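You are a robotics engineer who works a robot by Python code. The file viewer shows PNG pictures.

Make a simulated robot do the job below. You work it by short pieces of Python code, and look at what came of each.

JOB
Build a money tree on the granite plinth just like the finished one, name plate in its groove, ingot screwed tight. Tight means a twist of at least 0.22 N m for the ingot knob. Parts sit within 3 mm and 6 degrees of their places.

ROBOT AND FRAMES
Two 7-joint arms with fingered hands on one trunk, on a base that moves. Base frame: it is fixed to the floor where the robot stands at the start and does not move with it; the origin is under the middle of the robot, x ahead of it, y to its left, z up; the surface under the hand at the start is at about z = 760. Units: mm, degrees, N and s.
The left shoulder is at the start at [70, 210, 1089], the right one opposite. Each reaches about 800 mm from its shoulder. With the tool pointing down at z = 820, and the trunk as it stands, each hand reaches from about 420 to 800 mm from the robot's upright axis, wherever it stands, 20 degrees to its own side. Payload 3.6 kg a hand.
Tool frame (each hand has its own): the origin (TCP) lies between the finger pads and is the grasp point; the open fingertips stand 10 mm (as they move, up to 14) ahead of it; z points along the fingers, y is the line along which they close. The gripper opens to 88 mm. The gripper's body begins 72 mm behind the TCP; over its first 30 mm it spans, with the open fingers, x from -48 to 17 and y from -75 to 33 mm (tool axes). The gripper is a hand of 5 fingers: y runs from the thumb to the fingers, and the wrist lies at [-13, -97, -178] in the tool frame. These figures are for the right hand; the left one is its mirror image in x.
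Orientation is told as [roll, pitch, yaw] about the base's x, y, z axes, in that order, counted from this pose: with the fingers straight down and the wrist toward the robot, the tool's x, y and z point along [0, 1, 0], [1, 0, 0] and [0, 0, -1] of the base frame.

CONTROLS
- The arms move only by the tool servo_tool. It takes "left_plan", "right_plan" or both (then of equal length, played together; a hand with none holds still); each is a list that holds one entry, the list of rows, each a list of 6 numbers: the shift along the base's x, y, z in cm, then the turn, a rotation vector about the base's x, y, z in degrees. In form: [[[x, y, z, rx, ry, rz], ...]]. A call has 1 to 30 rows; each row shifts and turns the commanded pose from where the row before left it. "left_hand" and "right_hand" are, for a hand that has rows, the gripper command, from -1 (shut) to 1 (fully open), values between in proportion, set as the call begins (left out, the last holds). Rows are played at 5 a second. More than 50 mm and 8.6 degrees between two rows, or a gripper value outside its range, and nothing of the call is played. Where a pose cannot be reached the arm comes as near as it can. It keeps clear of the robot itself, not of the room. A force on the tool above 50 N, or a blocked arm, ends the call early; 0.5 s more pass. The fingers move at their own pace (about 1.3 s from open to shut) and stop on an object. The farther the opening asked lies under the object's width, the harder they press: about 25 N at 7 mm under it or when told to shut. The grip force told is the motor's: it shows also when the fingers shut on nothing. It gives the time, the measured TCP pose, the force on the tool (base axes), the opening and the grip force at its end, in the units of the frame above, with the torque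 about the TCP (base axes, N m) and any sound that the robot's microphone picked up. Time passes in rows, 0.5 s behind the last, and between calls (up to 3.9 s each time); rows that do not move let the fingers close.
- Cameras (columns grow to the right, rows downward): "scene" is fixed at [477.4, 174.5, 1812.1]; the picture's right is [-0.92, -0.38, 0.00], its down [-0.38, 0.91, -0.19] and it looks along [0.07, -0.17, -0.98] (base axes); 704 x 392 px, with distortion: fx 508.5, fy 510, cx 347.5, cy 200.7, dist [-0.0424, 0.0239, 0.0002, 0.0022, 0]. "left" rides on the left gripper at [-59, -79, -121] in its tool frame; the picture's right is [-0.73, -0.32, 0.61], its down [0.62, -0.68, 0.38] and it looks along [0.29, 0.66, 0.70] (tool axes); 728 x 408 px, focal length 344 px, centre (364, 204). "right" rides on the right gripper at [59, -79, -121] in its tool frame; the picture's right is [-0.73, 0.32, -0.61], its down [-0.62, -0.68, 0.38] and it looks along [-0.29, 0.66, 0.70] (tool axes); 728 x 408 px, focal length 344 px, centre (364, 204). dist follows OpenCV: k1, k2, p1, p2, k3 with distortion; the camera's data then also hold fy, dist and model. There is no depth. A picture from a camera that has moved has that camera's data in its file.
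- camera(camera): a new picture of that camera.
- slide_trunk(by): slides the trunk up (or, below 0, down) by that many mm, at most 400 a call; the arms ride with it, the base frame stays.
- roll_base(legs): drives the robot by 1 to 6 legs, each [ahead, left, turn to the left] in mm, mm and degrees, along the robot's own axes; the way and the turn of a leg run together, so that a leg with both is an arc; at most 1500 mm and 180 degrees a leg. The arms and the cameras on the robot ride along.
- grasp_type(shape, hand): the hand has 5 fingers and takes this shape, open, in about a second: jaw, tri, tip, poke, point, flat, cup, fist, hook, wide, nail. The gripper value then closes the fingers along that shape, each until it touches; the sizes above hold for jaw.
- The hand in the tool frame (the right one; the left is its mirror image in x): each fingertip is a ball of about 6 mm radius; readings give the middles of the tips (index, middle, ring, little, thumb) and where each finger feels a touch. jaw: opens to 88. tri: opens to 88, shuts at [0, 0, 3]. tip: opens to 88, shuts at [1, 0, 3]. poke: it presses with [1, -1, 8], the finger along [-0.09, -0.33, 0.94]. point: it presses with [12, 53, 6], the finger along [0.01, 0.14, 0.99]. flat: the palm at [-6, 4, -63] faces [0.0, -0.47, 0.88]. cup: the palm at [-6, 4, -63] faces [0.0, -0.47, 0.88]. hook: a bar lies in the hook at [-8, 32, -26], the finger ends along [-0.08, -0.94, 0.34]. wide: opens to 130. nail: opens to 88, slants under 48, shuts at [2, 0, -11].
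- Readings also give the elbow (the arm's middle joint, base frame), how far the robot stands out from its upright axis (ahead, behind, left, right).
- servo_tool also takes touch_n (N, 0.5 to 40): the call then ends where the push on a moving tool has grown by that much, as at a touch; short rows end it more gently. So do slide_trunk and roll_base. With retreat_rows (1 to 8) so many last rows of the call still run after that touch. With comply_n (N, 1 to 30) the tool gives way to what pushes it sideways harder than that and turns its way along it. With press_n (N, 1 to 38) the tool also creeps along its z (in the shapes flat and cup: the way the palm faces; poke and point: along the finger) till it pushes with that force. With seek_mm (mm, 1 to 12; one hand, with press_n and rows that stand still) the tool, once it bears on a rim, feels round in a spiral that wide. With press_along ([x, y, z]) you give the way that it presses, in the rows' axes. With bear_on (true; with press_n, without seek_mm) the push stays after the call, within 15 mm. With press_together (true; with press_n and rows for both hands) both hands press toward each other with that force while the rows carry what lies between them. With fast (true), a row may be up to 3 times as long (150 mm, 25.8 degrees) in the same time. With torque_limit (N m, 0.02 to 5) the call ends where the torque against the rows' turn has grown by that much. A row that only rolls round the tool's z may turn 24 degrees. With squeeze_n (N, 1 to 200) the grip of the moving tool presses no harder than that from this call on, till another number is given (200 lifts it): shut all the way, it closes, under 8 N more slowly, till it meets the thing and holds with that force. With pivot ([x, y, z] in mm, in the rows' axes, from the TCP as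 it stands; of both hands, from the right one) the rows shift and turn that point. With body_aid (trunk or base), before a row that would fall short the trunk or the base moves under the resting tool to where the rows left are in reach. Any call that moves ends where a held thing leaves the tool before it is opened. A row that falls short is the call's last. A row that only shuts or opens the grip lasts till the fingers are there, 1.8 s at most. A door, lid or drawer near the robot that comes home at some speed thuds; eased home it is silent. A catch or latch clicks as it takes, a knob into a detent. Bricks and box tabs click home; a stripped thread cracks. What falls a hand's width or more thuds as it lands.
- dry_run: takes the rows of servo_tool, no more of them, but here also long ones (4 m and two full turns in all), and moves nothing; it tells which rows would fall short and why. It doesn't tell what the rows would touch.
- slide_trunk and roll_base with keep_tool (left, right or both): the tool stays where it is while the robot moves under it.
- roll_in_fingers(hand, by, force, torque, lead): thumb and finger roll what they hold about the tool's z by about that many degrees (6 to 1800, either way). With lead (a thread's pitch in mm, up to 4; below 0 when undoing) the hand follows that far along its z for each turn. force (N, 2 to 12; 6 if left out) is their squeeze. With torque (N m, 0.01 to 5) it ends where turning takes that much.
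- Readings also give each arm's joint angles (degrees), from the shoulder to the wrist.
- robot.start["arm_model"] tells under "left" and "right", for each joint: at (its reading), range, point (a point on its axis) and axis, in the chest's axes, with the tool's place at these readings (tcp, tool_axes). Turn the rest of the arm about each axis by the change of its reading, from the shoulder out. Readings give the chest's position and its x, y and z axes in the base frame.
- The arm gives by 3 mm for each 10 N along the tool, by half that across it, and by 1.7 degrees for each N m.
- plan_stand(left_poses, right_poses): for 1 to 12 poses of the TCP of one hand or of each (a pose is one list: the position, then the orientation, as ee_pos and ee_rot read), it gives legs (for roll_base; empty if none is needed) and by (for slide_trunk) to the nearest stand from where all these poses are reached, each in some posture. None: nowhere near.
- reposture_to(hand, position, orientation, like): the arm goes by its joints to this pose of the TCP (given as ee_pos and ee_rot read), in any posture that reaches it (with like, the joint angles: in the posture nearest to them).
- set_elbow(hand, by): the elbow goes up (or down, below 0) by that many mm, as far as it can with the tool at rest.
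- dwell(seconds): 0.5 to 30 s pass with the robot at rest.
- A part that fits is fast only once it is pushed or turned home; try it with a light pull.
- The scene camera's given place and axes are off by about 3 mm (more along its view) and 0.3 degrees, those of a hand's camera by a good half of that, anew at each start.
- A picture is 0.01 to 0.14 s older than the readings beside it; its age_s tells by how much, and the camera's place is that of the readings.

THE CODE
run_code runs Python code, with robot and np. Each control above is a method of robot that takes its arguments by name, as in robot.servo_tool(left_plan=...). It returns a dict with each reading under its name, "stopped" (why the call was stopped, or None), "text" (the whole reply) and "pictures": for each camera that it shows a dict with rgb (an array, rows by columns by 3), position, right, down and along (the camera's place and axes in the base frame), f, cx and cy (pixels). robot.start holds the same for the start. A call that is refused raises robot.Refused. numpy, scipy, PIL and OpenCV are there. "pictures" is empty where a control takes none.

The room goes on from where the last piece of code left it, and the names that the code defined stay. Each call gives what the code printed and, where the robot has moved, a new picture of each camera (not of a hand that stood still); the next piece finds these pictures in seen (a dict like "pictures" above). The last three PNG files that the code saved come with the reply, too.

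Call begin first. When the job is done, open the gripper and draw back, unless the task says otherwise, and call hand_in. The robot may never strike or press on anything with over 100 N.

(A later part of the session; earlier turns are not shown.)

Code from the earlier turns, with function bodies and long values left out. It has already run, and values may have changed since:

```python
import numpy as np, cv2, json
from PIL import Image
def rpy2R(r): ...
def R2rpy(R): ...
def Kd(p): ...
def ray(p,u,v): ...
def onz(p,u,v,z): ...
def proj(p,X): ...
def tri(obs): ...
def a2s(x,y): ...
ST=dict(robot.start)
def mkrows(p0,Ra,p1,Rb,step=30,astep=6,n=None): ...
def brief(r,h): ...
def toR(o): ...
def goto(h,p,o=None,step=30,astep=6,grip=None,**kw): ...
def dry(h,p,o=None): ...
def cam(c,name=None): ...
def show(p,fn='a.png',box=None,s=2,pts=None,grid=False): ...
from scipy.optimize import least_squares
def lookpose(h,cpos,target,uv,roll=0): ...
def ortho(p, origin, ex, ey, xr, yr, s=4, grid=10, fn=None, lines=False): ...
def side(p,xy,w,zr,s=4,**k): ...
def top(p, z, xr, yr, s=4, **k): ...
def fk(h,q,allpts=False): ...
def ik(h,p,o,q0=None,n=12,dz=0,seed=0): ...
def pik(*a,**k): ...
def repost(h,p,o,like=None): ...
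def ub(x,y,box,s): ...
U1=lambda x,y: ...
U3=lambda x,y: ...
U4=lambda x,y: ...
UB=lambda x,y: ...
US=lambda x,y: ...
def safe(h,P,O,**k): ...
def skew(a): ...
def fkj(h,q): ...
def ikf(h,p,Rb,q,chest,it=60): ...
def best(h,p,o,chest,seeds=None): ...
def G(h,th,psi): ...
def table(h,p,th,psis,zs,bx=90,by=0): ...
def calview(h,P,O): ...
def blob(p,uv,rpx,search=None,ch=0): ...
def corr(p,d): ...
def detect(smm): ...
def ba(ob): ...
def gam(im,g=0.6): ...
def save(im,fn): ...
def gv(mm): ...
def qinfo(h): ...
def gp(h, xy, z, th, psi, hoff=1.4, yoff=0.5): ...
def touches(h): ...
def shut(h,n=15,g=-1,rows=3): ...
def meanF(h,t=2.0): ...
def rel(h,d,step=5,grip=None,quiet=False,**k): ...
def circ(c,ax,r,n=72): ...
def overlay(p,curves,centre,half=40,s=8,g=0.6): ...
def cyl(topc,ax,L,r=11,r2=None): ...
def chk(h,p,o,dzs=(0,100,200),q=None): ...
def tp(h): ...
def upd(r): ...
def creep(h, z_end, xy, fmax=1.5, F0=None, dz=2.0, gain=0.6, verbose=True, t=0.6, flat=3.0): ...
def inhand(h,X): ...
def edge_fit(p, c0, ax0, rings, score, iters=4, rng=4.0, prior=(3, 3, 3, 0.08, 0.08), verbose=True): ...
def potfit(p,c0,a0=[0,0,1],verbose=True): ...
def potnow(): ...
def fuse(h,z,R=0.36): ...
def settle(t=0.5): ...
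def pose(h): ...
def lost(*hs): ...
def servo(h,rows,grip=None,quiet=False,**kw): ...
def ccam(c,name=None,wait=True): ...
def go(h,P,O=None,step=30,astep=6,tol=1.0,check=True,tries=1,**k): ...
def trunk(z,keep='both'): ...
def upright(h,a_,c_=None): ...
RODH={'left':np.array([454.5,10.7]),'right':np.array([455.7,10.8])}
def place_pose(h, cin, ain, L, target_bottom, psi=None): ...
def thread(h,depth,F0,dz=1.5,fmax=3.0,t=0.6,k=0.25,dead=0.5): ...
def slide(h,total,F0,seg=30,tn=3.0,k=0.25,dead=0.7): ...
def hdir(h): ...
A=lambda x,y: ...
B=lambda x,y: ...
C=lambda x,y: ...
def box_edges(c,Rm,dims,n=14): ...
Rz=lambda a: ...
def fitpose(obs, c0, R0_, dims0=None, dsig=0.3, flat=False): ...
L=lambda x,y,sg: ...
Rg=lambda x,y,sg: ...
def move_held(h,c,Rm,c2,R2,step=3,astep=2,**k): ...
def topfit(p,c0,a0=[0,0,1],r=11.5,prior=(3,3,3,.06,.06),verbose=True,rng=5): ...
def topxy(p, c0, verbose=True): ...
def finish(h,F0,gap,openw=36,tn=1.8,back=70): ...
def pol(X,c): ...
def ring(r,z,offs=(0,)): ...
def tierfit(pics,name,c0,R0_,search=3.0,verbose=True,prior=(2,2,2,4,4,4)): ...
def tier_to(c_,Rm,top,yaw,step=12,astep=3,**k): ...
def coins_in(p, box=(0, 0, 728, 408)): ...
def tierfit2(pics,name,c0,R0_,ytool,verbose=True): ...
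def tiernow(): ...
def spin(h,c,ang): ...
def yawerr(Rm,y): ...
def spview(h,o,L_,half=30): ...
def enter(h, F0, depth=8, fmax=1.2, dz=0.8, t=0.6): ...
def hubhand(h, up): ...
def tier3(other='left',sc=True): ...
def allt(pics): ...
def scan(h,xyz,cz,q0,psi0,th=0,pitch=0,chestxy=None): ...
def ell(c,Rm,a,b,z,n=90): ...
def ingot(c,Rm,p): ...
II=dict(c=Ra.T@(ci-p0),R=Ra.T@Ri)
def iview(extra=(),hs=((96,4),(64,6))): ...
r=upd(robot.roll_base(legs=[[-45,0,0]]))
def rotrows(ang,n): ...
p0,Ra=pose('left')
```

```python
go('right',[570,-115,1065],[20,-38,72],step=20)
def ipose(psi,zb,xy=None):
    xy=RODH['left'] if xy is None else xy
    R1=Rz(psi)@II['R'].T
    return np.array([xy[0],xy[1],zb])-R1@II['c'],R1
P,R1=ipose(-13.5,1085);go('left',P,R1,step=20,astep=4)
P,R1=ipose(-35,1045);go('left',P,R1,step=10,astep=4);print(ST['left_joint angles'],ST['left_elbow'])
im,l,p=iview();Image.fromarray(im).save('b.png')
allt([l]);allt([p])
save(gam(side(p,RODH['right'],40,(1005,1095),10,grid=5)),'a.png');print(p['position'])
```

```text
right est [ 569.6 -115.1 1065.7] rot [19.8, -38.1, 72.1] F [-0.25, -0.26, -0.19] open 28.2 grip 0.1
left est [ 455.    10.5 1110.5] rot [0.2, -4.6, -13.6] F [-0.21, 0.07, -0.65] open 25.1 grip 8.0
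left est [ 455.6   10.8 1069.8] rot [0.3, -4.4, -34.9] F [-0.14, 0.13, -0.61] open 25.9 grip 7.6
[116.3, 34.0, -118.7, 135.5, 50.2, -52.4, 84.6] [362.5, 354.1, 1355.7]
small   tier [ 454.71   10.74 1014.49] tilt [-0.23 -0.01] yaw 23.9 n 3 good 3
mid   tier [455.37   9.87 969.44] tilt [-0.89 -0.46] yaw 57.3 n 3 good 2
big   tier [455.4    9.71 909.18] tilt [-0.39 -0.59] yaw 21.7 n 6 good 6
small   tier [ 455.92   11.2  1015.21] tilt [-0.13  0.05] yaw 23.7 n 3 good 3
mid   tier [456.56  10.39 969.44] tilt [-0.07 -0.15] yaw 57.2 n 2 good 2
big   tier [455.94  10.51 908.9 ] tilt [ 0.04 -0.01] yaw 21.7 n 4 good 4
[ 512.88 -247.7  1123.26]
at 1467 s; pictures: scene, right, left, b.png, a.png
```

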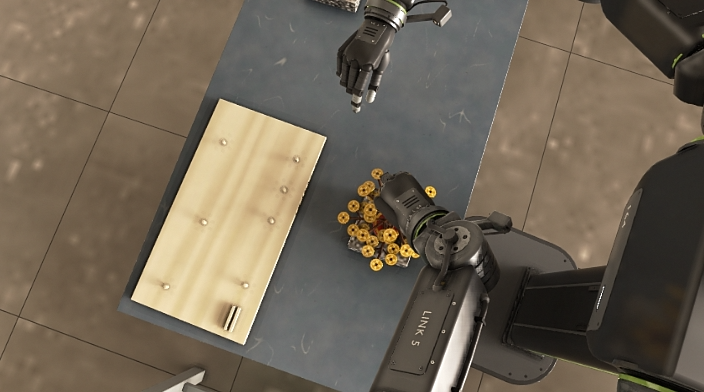

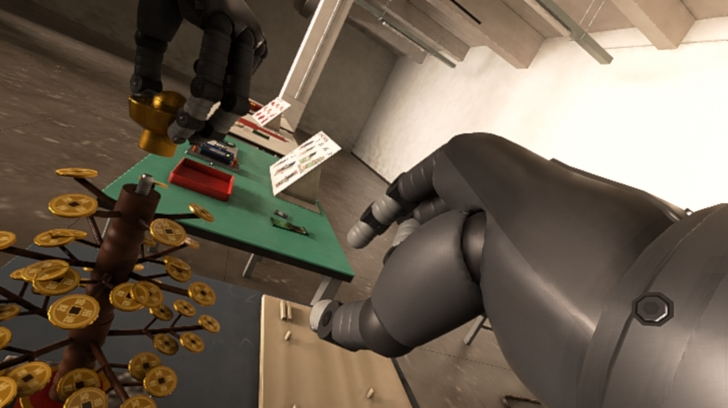

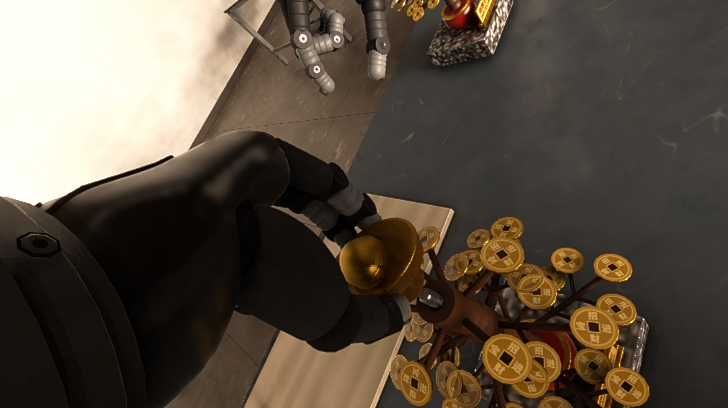

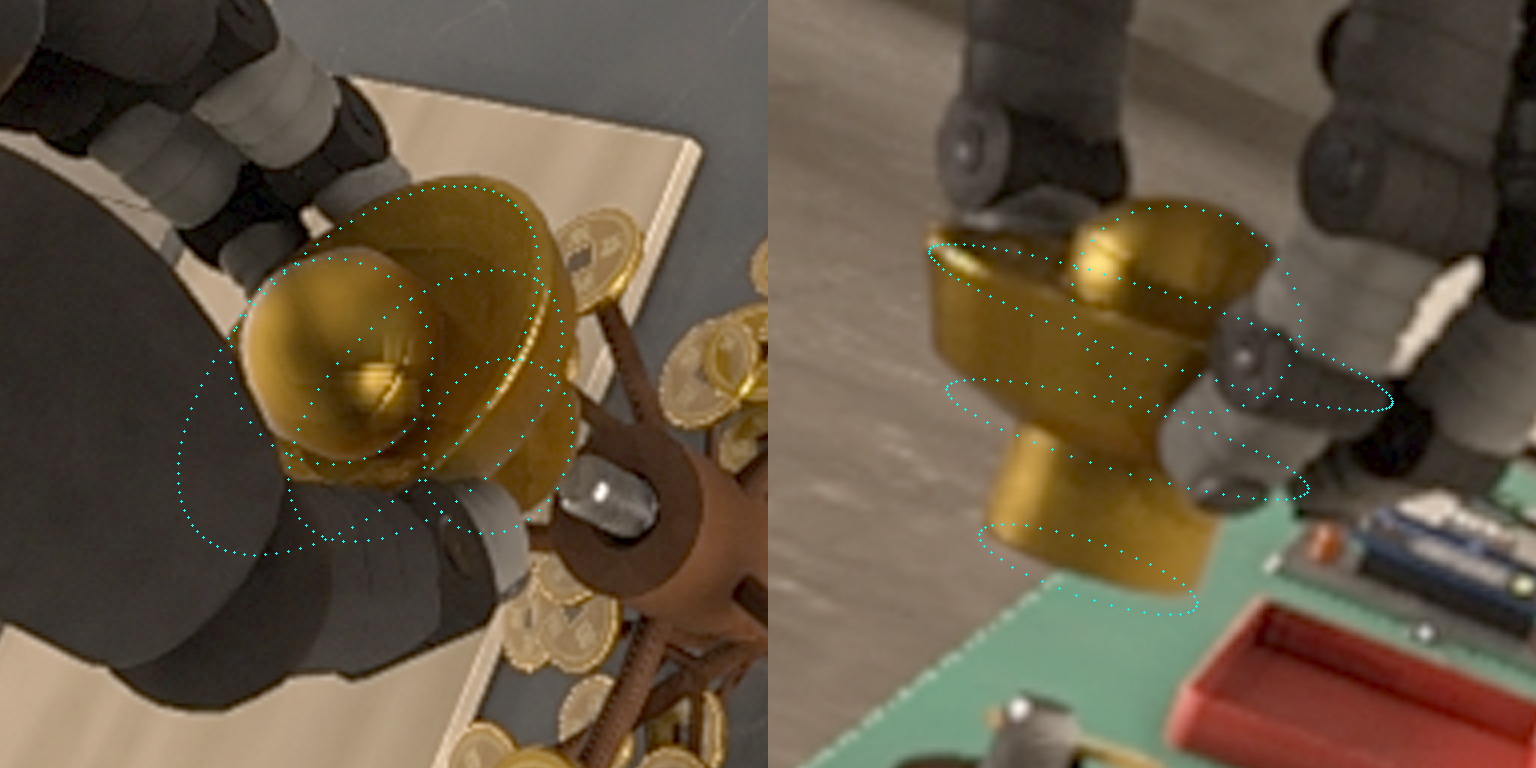

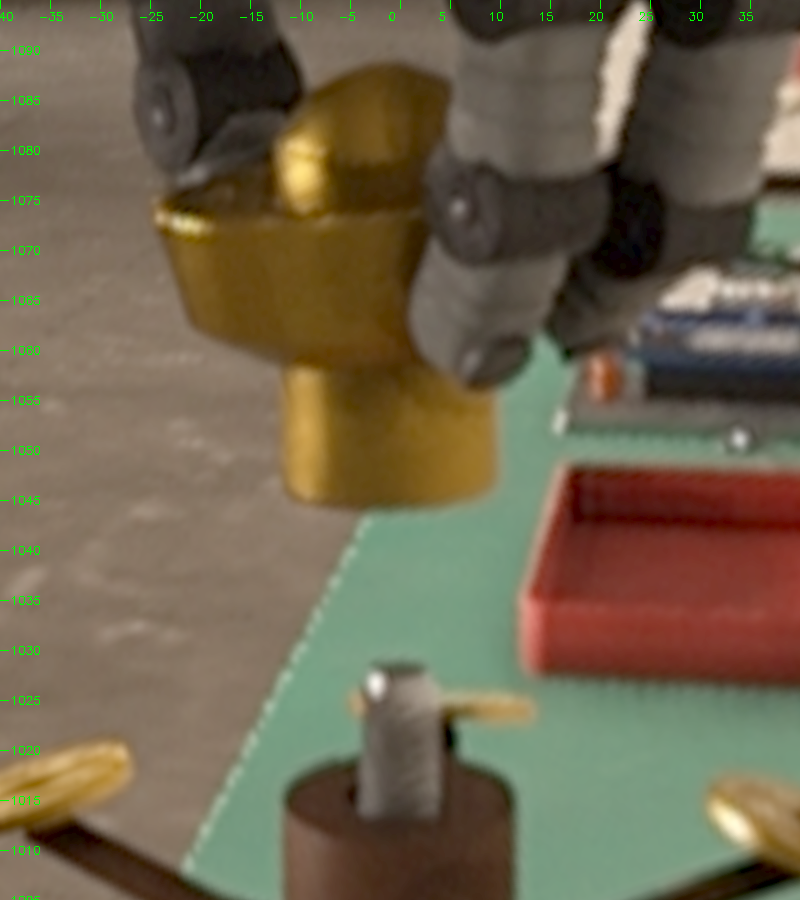

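```python
ims=[];VS={}
for ps in (55,12,-78,-125):
    p0,Ra=pose('left');cur=np.degrees(np.arctan2((Ra@II['R'])[1,0],(Ra@II['R'])[0,0]))
    P,R1=ipose(ps,1045);go('left',P,R1,step=10,astep=6,tol=.8)
    p=ccam('right');VS[ps]=(p,pose('left'),ccam('left',wait=False));ims.append(gam(side(p,RODH['right'],32,(1012,1092),10,grid=5)));print(ST['left_joint angles'],ST['left_elbow'])
save(np.hstack(ims[:2]),'a.png');save(np.hstack(ims[2:]),'b.png')
```

```text
left est [ 454.5   10.  1069.4] rot [0.1, -4.7, 54.8] F [-0.12, 0.33, -0.51] open 26.2 grip 8.1
[130.8, -6.7, -125.7, 112.7, 102.6, -81.2, 156.2] [354.2, 143.4, 1436.6]
left est [ 455.2   10.7 1070.3] rot [0.3, -4.4, 11.8] F [-0.09, -0.11, -0.36] open 26.2 grip 7.8
[132.8, 5.0, -127.1, 130.3, 71.3, -67.5, 137.2] [351.2, 205.9, 1446.8]
left est [ 454.8   11.6 1069.1] rot [-0.2, -4.5, -77.8] F [-0.04, -0.38, -1.2] open 26.2 grip 8.2
[119.4, 37.6, -126.1, 123.1, 105.4, -22.4, -5.5] [345.0, 372.6, 1362.5]
left est [ 455.4   10.4 1069.2] rot [0.3, -4.8, -125.0] F [-0.24, -0.12, -0.56] open 25.6 grip 7.8
[96.5, 33.6, -101.1, 101.3, 133.1, -62.6, -71.0] [382.2, 347.5, 1280.3]
at 1487 s; pictures: scene, left, a.png, b.png
```

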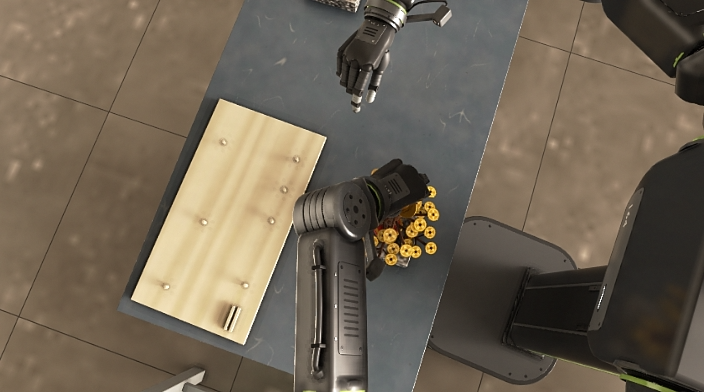

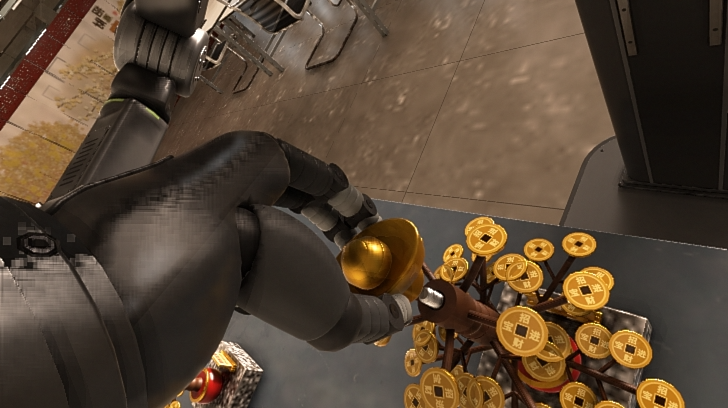

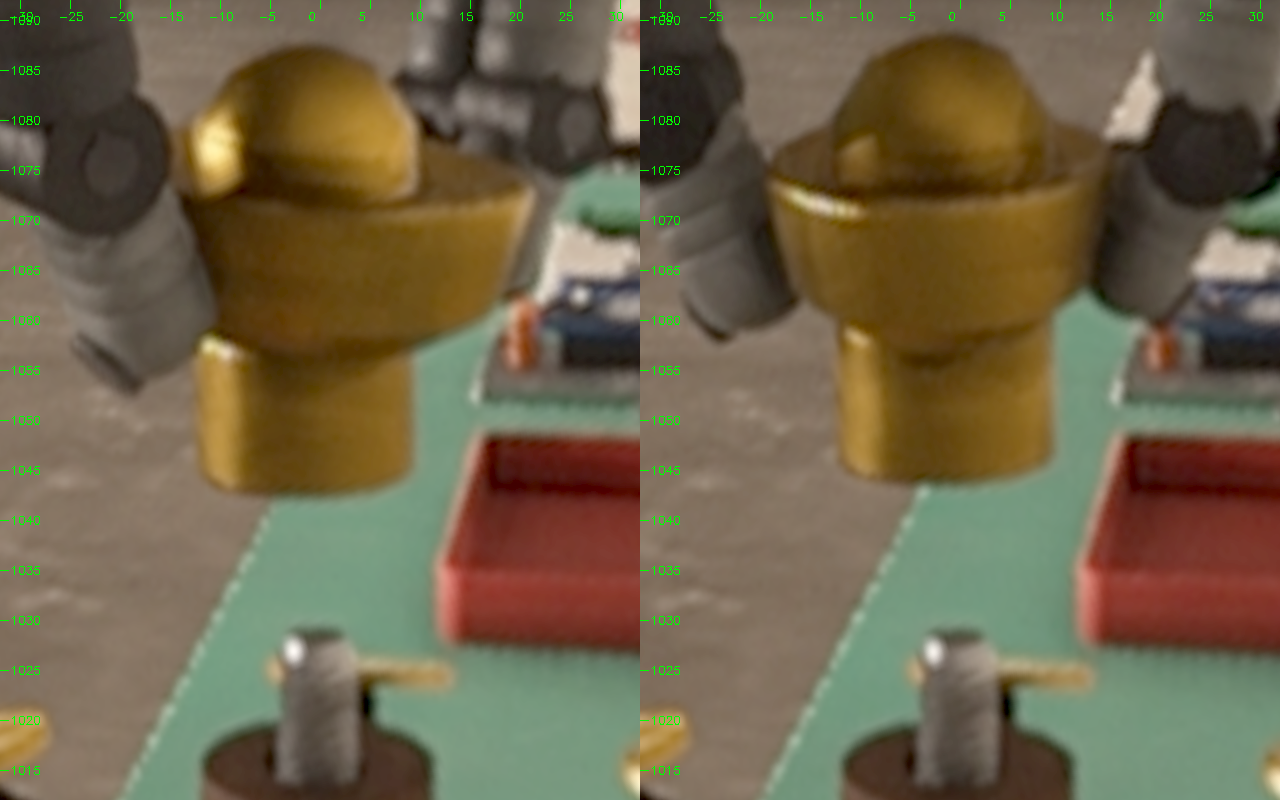

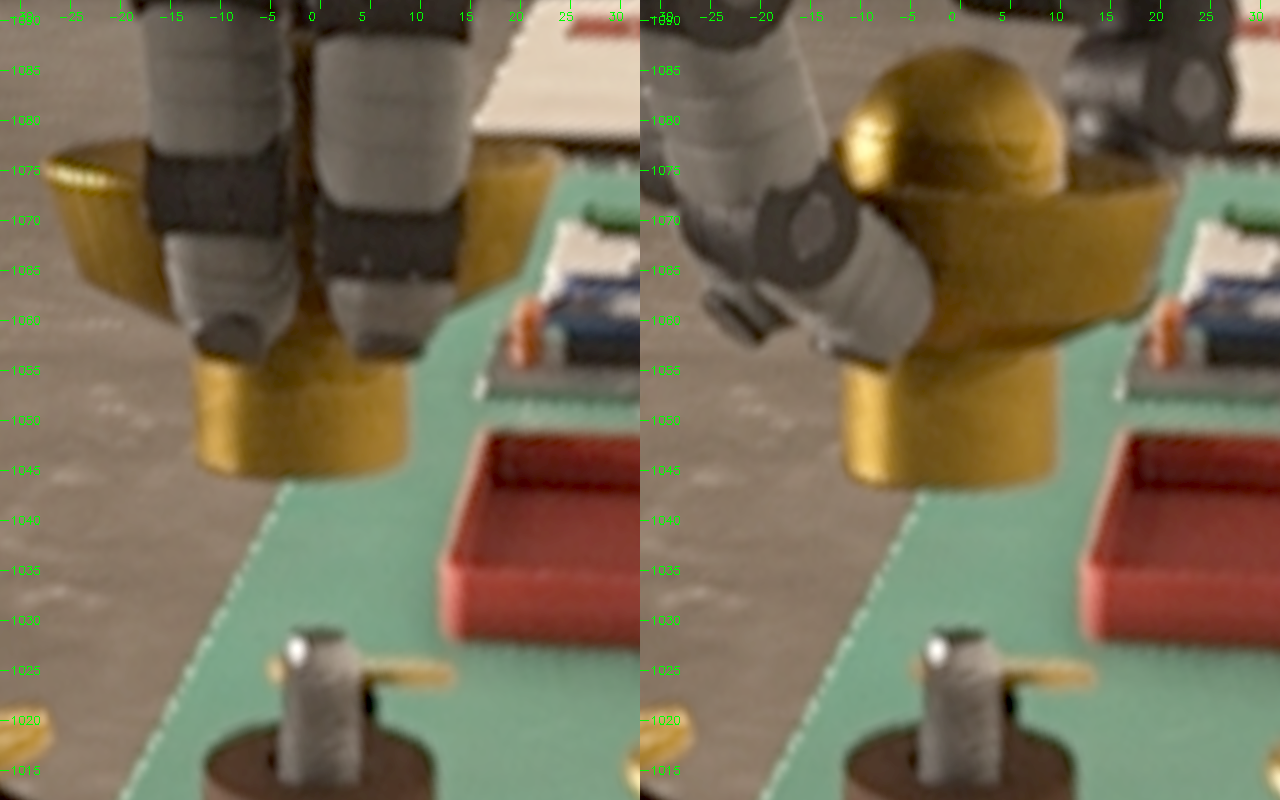

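```python
ims=[gam(side(q,(455.7,10.9),24,(1005,1100),9,grid=5)) for q in (VS[12][2],l,VS[-78][2])]
save(np.hstack(ims),'a.png')
for q in (VS[12][2],l,VS[-78][2]):
    d=np.array([455.7,10.9])-q['position'][:2];d/=np.linalg.norm(d);print('ex',d[1].round(2),-d[0].round(2),q['tcp'][0], q['tcp'][0]+q['tcp'][1]@II['c'])
```

```text
ex 0.72 -0.69 [ 454.79   10.97 1070.72] [ 454.74   10.63 1045.61]
ex -0.0 -1.0 [ 455.64   10.73 1070.16] [ 455.35   10.54 1045.05]
ex -0.69 -0.72 [ 455.27   11.4  1069.37] [ 454.73   11.37 1044.27]
at 1487 s; pictures: a.png
```

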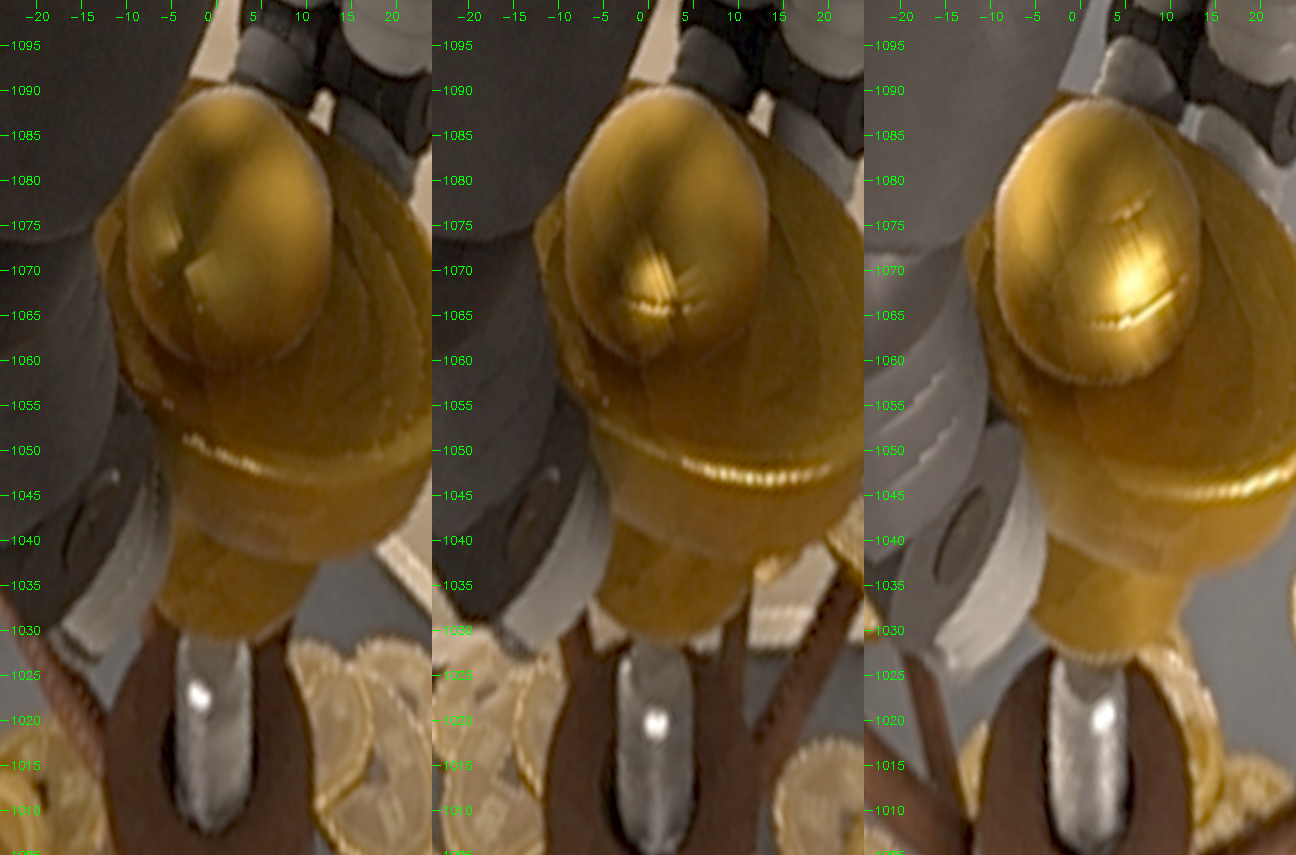

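```python
nom={ps:(VS[ps][1][0]+VS[ps][1][1]@II['c'])[:2] for ps in VS};nom[-35]=(l['tcp'][0]+l['tcp'][1]@II['c'])[:2];print(nom)
exr=np.array([0.977,0.215])
obsR={55:-1.15,12:-1.15,-35:-1.05,-78:-1.8,-125:-0.9}
obsL={12:(1.9,(.72,-.69)),-35:(1.35,(0,-1)),-78:(.95,(-.69,-.72))}
# two more from the left camera
ims=[gam(side(q,(455.7,10.9),24,(1005,1100),9,grid=5)) for q in (VS[55][2],VS[-125][2])]
save(np.hstack(ims),'a.png')
for q in (VS[55][2],VS[-125][2]):
    d=np.array([455.7,10.9])-q['position'][:2];d/=np.linalg.norm(d);print('ex',d[1].round(2),-d[0].round(2))
def solve():
    def f(x):
        D=lambda ps:nom[ps]+Rz(ps)[:2,:2]@x[2:4]-x[:2]
        return np.r_[[(D(ps)@exr-v)/.35 for ps,v in obsR.items()],[(D(ps)@np.array(e)+x[4]-v)/.4 for ps,(v,e) in obsL.items()],x[4]/.5]
    s_=least_squares(f,[455,11,0,0,0]);print(s_.x,s_.fun);return s_.x
solve()
```

```text
{55: array([454.88,   9.75]), 12: array([455.11,  10.32]), -78: array([454.26,  11.55]), -125: array([455.11,  10.56]), -35: array([455.35,  10.54])}
ex 1.0 -0.03
ex -1.0 0.01
[455.34  12.13  -0.49  -0.6   -0.08] [ 0.69  0.14 -0.14  0.08  0.85 -1.68  0.92  0.88 -0.16]
at 1487 s; pictures: a.png
```

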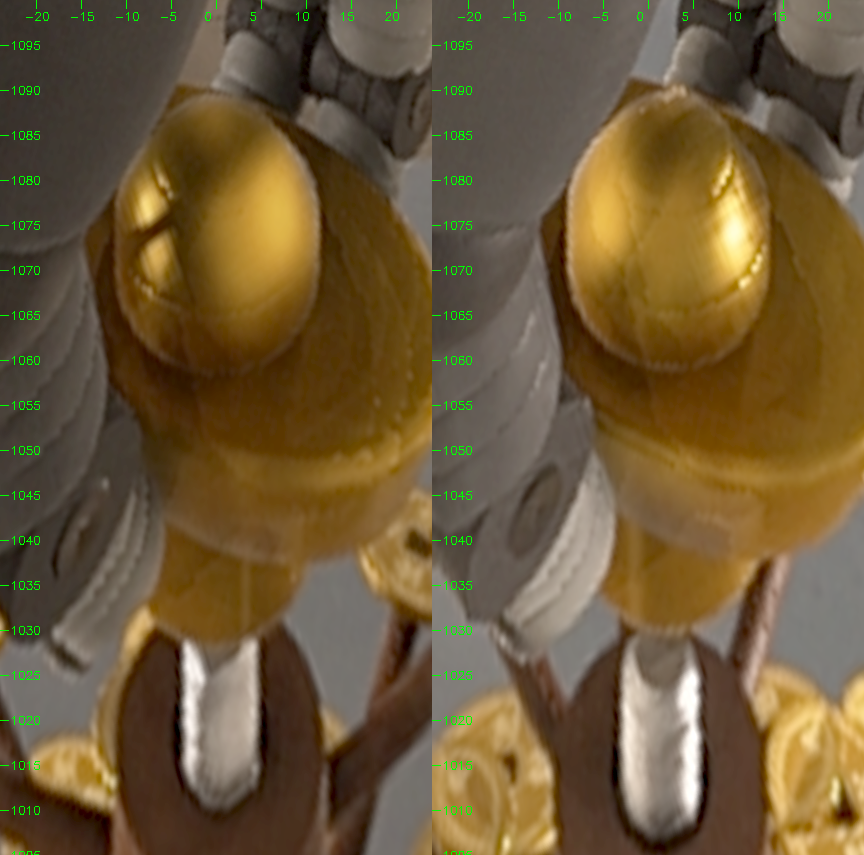

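```python
obsL[55]=(-.35,(1,-.03));obsL[-125]=(.65,(-1,.01))
x=solve();RODI=x[:2].copy()
II['c']=II['c']+II['R']@np.array([x[2],x[3],0.5]);print(II['c'])
P,R1=ipose(-40,1045,RODI);go('left',P,R1,step=10,astep=6)
P,R1=ipose(47,1040,RODI);go('left',P,R1,step=10,astep=6)
P,R1=ipose(47,1031.5,RODI);go('left',P,R1,step=4,astep=6,tol=.6,touch_n=2);print(ST['left_joint angles'])
def iside(z0=1005,z1=1080,w=30):
    p=ccam('right');l=ccam('left',wait=False)
    return np.hstack([gam(side(p,RODH['right'],w,(z0,z1),10,grid=5)),gam(side(l,RODI,w,(z0,z1),10,grid=5))])
save(iside(),'a.png')
```

```text
[455.42  12.    -0.43  -0.56   0.01] [ 0.57  0.14 -0.11  0.02  0.65 -1.83  0.83  1.02  0.3  -0.32  0.01]
[-1.01 -2.44 24.48]
left est [ 456.6   12.9 1069.5] rot [0.0, -4.7, -40.2] F [0.1, 0.15, -0.45] open 25.8 grip 8.0
left est [ 455.8   12.8 1064.5] rot [0.0, -4.4, 47.0] F [-0.12, 0.35, -0.62] open 25.7 grip 8.4
left est [ 454.9   12.9 1055.9] rot [0.3, -4.5, 47.0] F [0.25, 0.03, -0.47] open 25.4 grip 7.9
[127.6, -4.2, -125.4, 116.5, 94.0, -80.6, 155.1]
at 1500 s; pictures: scene, left, a.png
```

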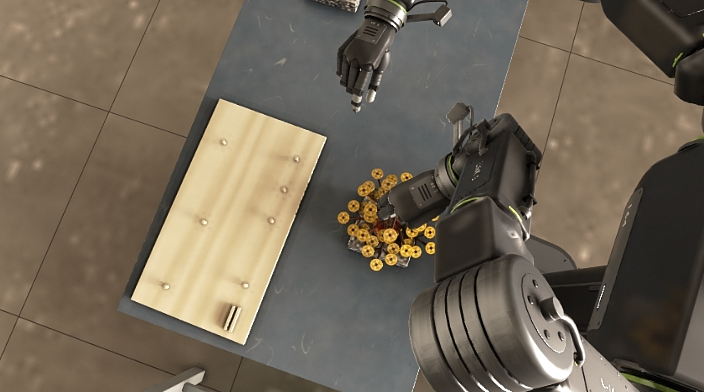

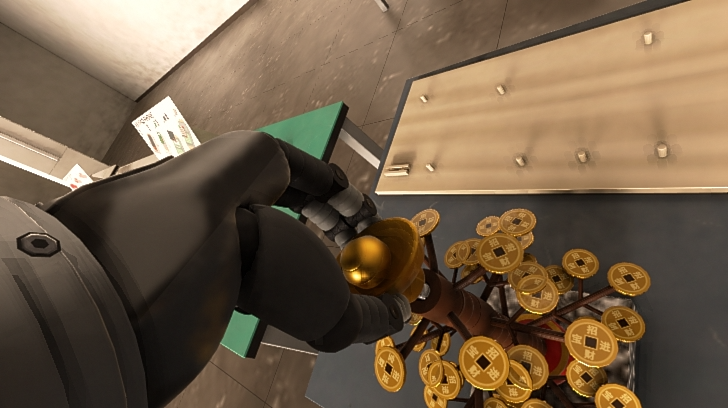

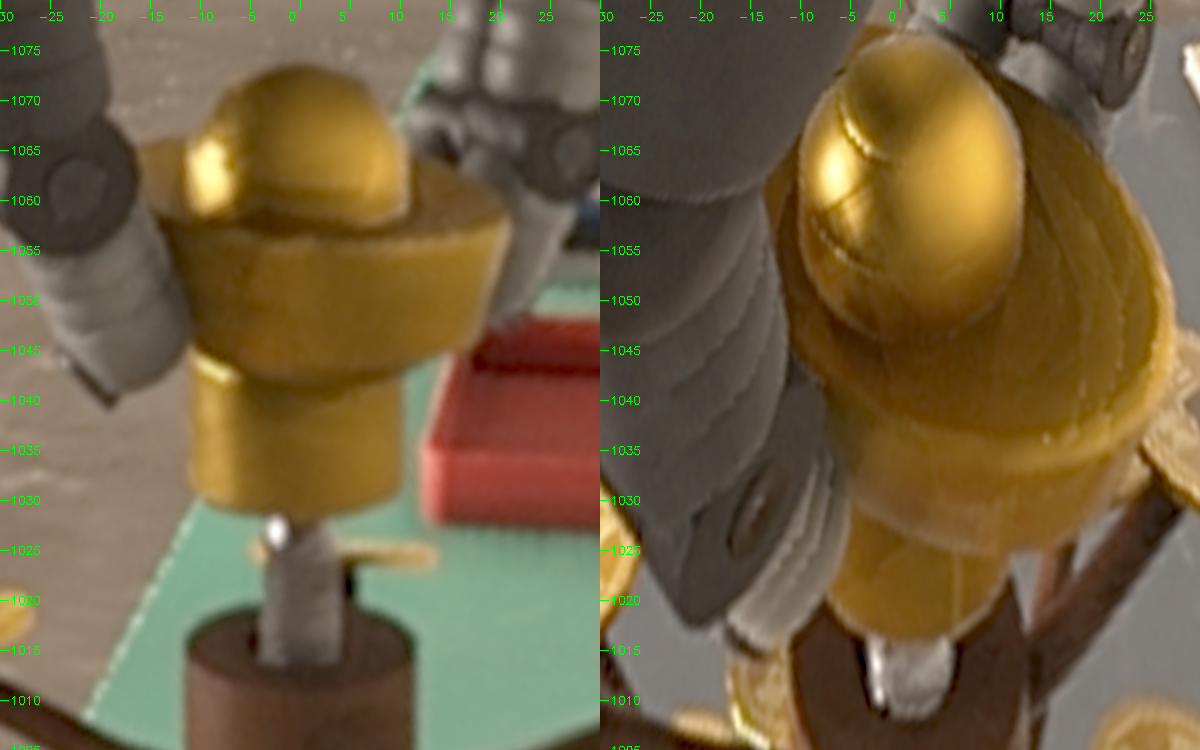

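```python
F0=meanF('left',1.5);print(F0,ST['left_wrist_torque']);print([k for k in ST if 'mean' in k or 'torque' in k])
rel('left',[0.3,0,-1.5],5,quiet=True)
def zb(): p0,Ra=pose('left');return (p0+Ra@II['c']).round(1)
for i in range(10):
    rel('left',[0,0,-0.8],5,quiet=True);F=meanF('left',0.7)-F0;print(zb(),F.round(1),ST['left_opening'])
    if F[2]>1.5 or np.hypot(*F[:2])>2: break
save(iside(),'a.png')
```

```text
[-0.16 -0.06 -0.62] [0.0, 0.01, 0.0]
['left_wrist_torque', 'right_wrist_torque', 'left_mean force', 'right_mean force']
[ 455.2   11.9 1028.9] [ 0.4 -0.   0.3] 25.4
[ 455.4   12.2 1027.8] [0.2 0.  0.1] 25.9
[ 455.4   12.3 1026.7] [ 0.1  0.1 -0.4] 24.7
[ 455.6   12.4 1025.9] [-0.2 -0.1  0.1] 24.7
[ 455.6   12.4 1025.1] [ 0.  -0.   0.1] 24.7
[ 455.4   12.4 1024.2] [ 0.3 -0.3  0.3] 24.7
[ 455.6   12.5 1023.5] [ 0.3  0.2 -0.1] 25.6
[ 455.6   12.4 1022.9] [-0.2 -0.   0.2] 25.6
[ 455.5   12.5 1022.2] [-0.1 -0.1 -0.1] 25.6
[ 455.5   12.6 1021.3] [ 0.6 -0.  -0.3] 26.8
at 1514 s; pictures: scene, left, a.png
```

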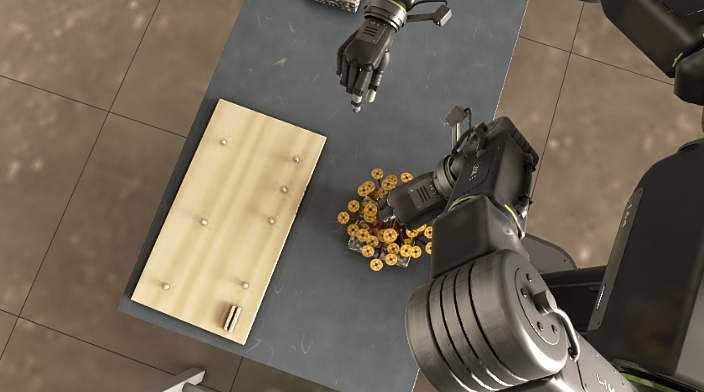

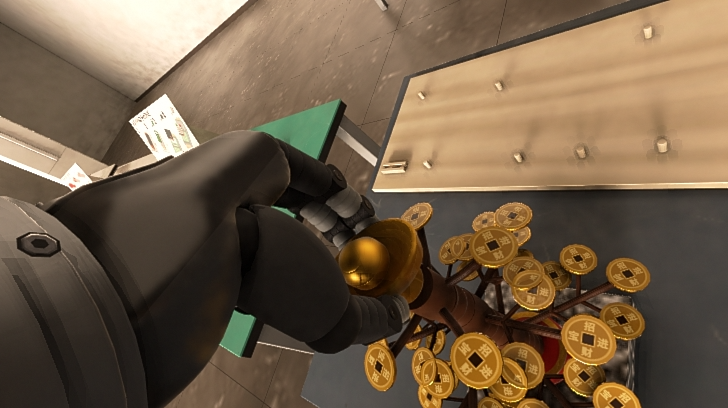

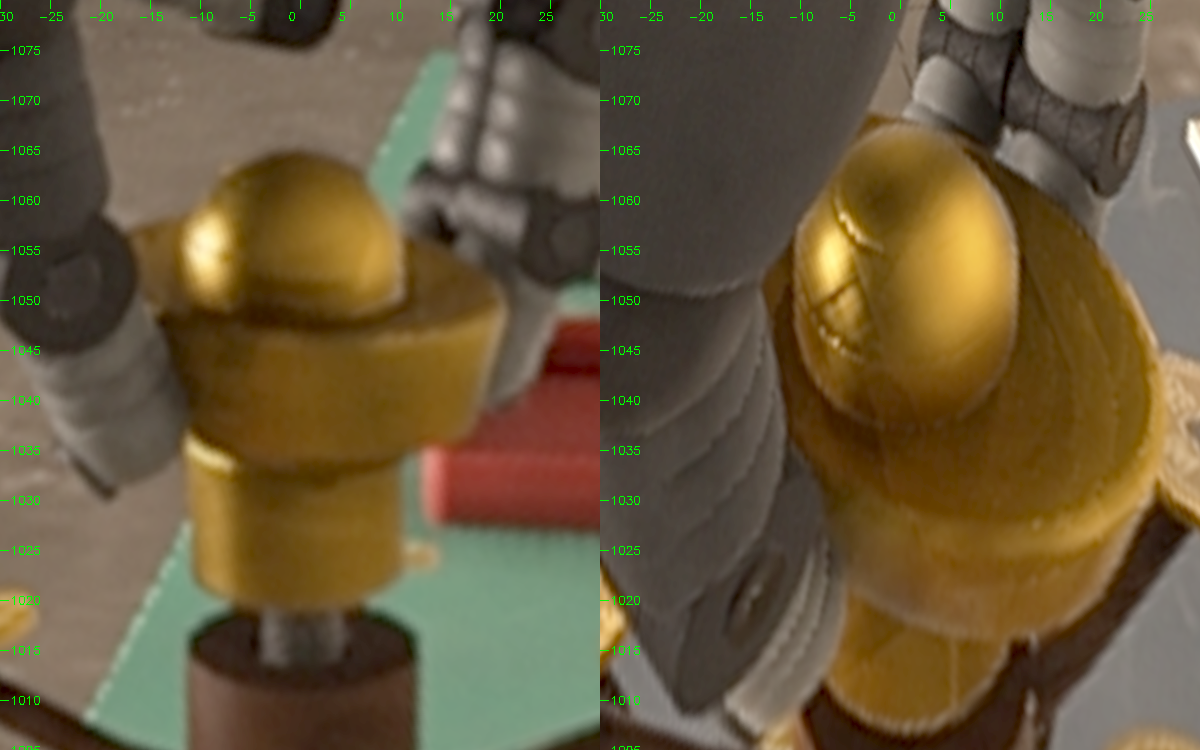

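```python
for i in range(9):
    rel('left',[0,0,-0.7],5,quiet=True);F=meanF('left',0.7)-F0;print(zb(),F.round(1),ST['left_opening'])
    if F[2]>1.5 or np.hypot(*F[:2])>2: break
save(iside(),'a.png')
```

```text
[ 455.3   12.6 1020.8] [ 0.9 -0.2  0.3] 26.8
[ 455.2   12.5 1020.1] [0.3 0.  0.2] 26.9
[ 454.9   12.6 1019.2] [0.6 0.  0.2] 26.9
[ 454.9   12.6 1018.5] [ 0.6 -0.2 -0.4] 26.9
[ 454.8   12.7 1017.9] [ 0.9 -0.8 -0.2] 27.1
[ 454.6   12.8 1017.3] [ 1.1 -1.1  1.9] 26.8
at 1522 s; pictures: scene, left, a.png
```

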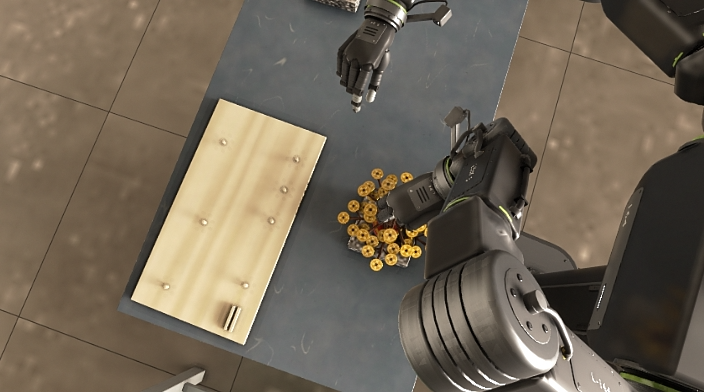

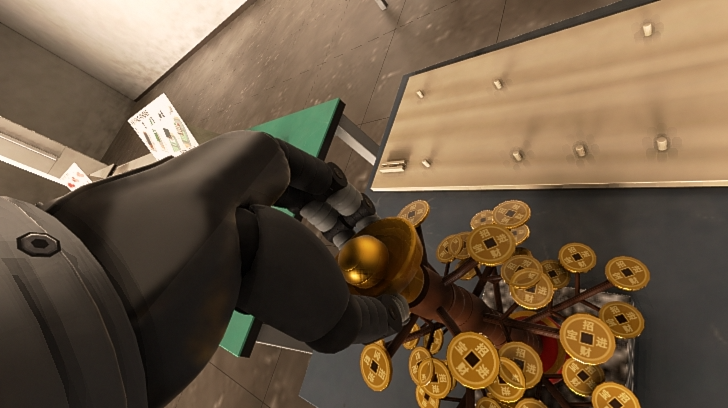

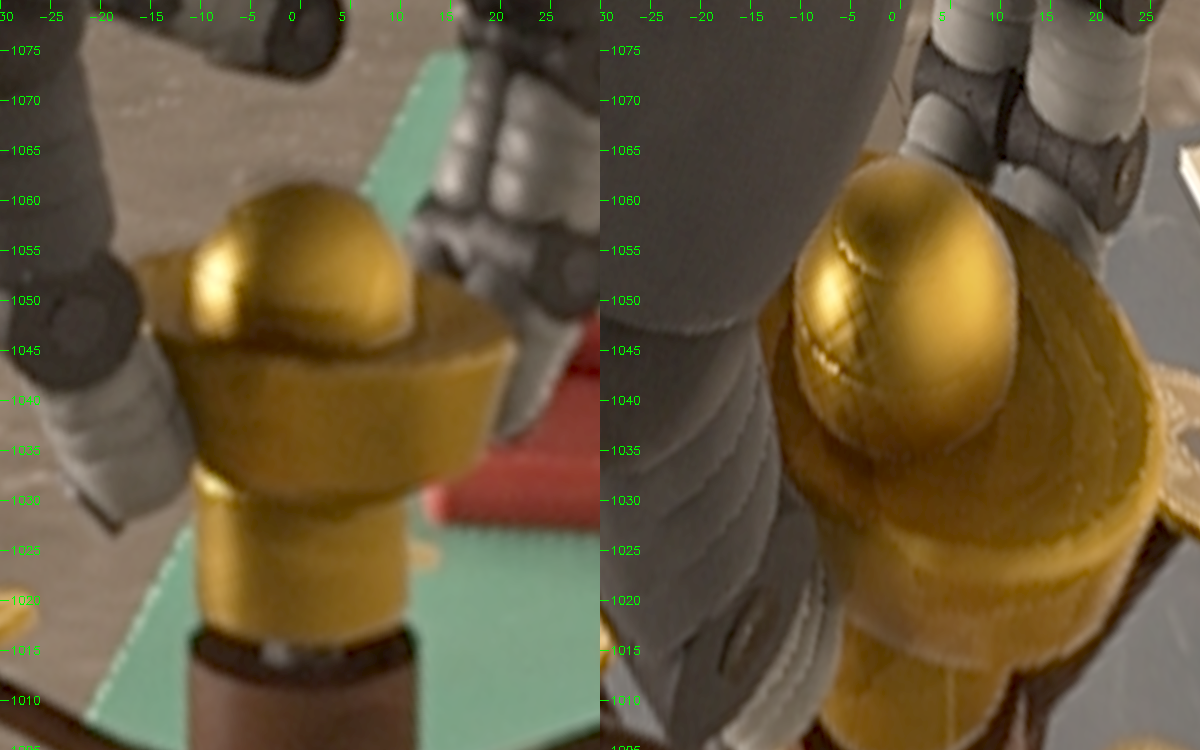

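```python
def psi_now():
    Rm=pose('left')[1]@II['R'];return np.degrees(np.arctan2(Rm[1,0],Rm[0,0]))
def turnrows(ang,dxyz=(0,0,0),astep=5):
    p0,Ra=pose('left');c=p0+Ra@II['c'];n=max(1,int(np.ceil(abs(ang)/astep)));rows=[];prev=p0
    for i in range(1,n+1):
        q=c+Rz(ang*i/n)@(p0-c)+np.array(dxyz)*i/n;rows.append([*[float(a) for a in (q-prev)/10],0,0,float(ang/n)]);prev=q
    return rows
def FT(n=2,t=0.5):
    F=[];T=[]
    for i in range(n): F.append(meanF('left',t));T.append(ST['left_wrist_torque'])
    return np.mean(F,0)-F0,np.mean(T,0)
def stroke(total,chunk=20,fz=1.5,tl=0.12,F=None,pitch=1.25):
    done=0
    if F is None: F,T=FT(1)
    while done<total-0.1:
        a=min(chunk,total-done);lat=np.clip(F[:2]*0.3,-.7,.7) if np.hypot(*F[:2])>0.6 else np.zeros(2)
        dz=np.clip((F[2]-fz)*0.25,-0.4,0.8)-pitch*a/360
        r=servo('left',turnrows(-a,[*lat,dz]),quiet=True,torque_limit=tl);done+=a
        F,T=FT(1);print('  psi %.1f'%psi_now(),zb(),'F',F.round(1),'T',T.round(2),ST['left_opening'],ST['left_finger_force'],r['stopped'] or '',[x for x in r['text'].split('\n') if 'sound' in x.lower() or 'heard' in x.lower()])
        if r['stopped'] or abs(T[2])>tl or np.hypot(*F[:2])>3.2: return False
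    return True
rel('left',[0.5,-0.5,0],5,quiet=True)
ok=stroke(90,15);print(ok)
save(iside(),'a.png')
```

```text
psi 32.2 [ 454.9   12.3 1016.9] F [0.7 0.9 2. ] T [-0.02  0.01  0.07] 27.3 7.6  []
  psi 17.0 [ 455.3   12.4 1017.3] F [1.1 0.8 2.9] T [-0.07 -0.03  0.04] 26.1 7.8  []
  psi 2.0 [ 455.7   13.1 1016.2] F [ 1.7 -0.7  2.3] T [0.02 0.05 0.04] 25.4 8.3  []
  psi -12.7 [ 455.9   12.2 1017.7] F [ 0.8  0.7 -1.4] T [0.   0.03 0.04] 25.2 7.6  []
  psi -28.1 [ 456.7   12.7 1016.2] F [-0.6 -1.8  0.8] T [ 0.   -0.02  0.05] 25.9 7.7  []
  psi -42.7 [ 456.6   12.3 1015.9] F [ 0.3 -2.3  1. ] T [ 0.   -0.03  0.05] 25.9 8.0  []
True
at 1532 s; pictures: scene, left, a.png
```

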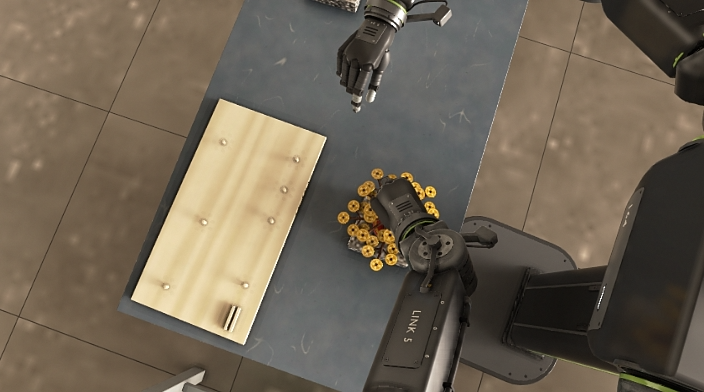

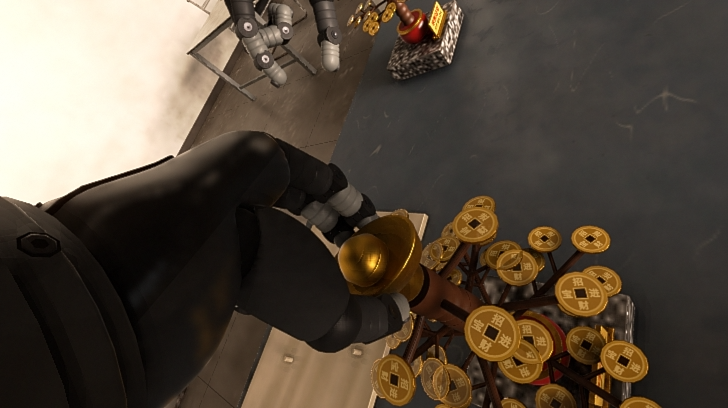

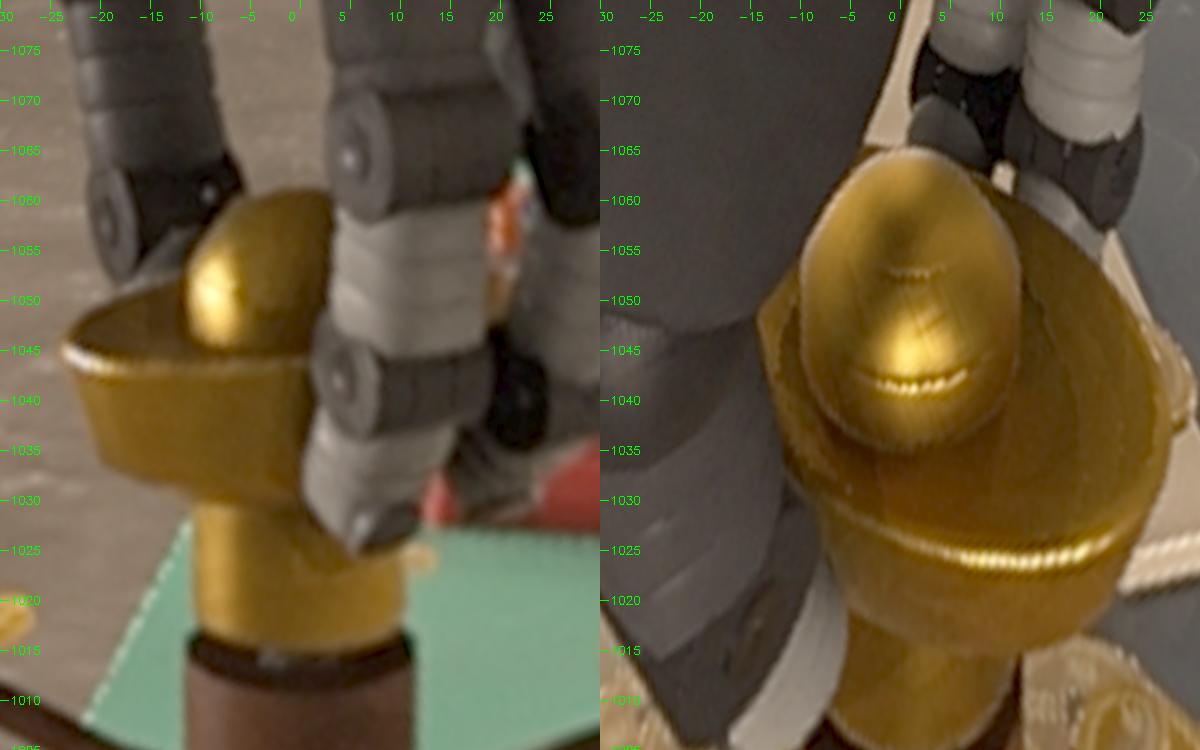

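```python
def relax(fz=0.8,n=4,tol=0.9):
    for i in range(n):
        F,T=FT(1,0.6)
        if np.hypot(*F[:2])<tol and abs(F[2]-fz)<1.2: break
        rel('left',[*np.clip(F[:2]*0.3,-.7,.7),np.clip((F[2]-fz)*0.2,-.5,.5)],5,quiet=True)
    return F,T
def stroke(total,chunk=15,fz=1.0,tl=0.12,pitch=1.25):
    done=0;F,T=relax(fz)
    while done<total-0.1:
        a=min(chunk,total-done);lat=np.clip(F[:2]*0.3,-.7,.7) if np.hypot(*F[:2])>0.5 else np.zeros(2)
        dz=np.clip((F[2]-fz)*0.2,-0.4,0.6)-pitch*a/360
        r=servo('left',turnrows(-a,[*lat,dz]),quiet=True,torque_limit=tl);done+=a
        F,T=FT(1);print('  psi %.1f'%psi_now(),zb(),'F',F.round(1),'T',T.round(2),ST['left_opening'],ST['left_finger_force'],r['stopped'] or '',r.get('sound',''))
        if r['stopped'] or abs(T[2])>tl or np.hypot(*F[:2])>3.5: return False
        if np.hypot(*F[:2])>1.6: F,T=relax(fz)
    return True
print(relax())
ok=stroke(psi_now()+135,15);print(ok,ST['left_joint angles'])
save(iside(),'a.png');print(ST['text'] if 'text' in ST else '')
```

```text
(array([ 0.63, -0.62,  1.13]), array([0.02, 0.07, 0.01]))
  psi -57.6 [ 456.5   12.1 1016.9] F [-2.4 -0.3 -0.7] T [0.01 0.05 0.03] 26.5 8.2  
  psi -72.8 [ 455.4   11.2 1016.1] F [ 0.1 -0.1  0.8] T [-0.01 -0.03  0.04] 26.4 8.1  
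  psi -88.0 [ 456.7   10.9 1016. ] F [ 0.3 -0.5 -0.6] T [0.02 0.   0.03] 26.1 8.0  
  psi -102.8 [ 456.8   10.8 1015.8] F [ 0.4  0.  -0.2] T [0.01 0.   0.  ] 26.2 8.1  
  psi -117.7 [ 456.2   10.3 1016. ] F [ 1.9 -0.1 -0.5] T [ 0.01 -0.03  0.04] 26.2 7.8  
  psi -132.9 [ 456.6   10.3 1015.7] F [-1.5 -0.7 -0.8] T [0.02 0.02 0.05] 26.2 8.1  
  psi -135.0 [ 456.5   10.7 1015.5] F [ 0.4  0.2 -0.6] T [0.01 0.02 0.04] 26.3 7.8  
True [95.5, 28.8, -104.6, 95.3, 136.1, -67.5, -82.7]
taken
at 1553 s; pictures: scene, left, a.png
```

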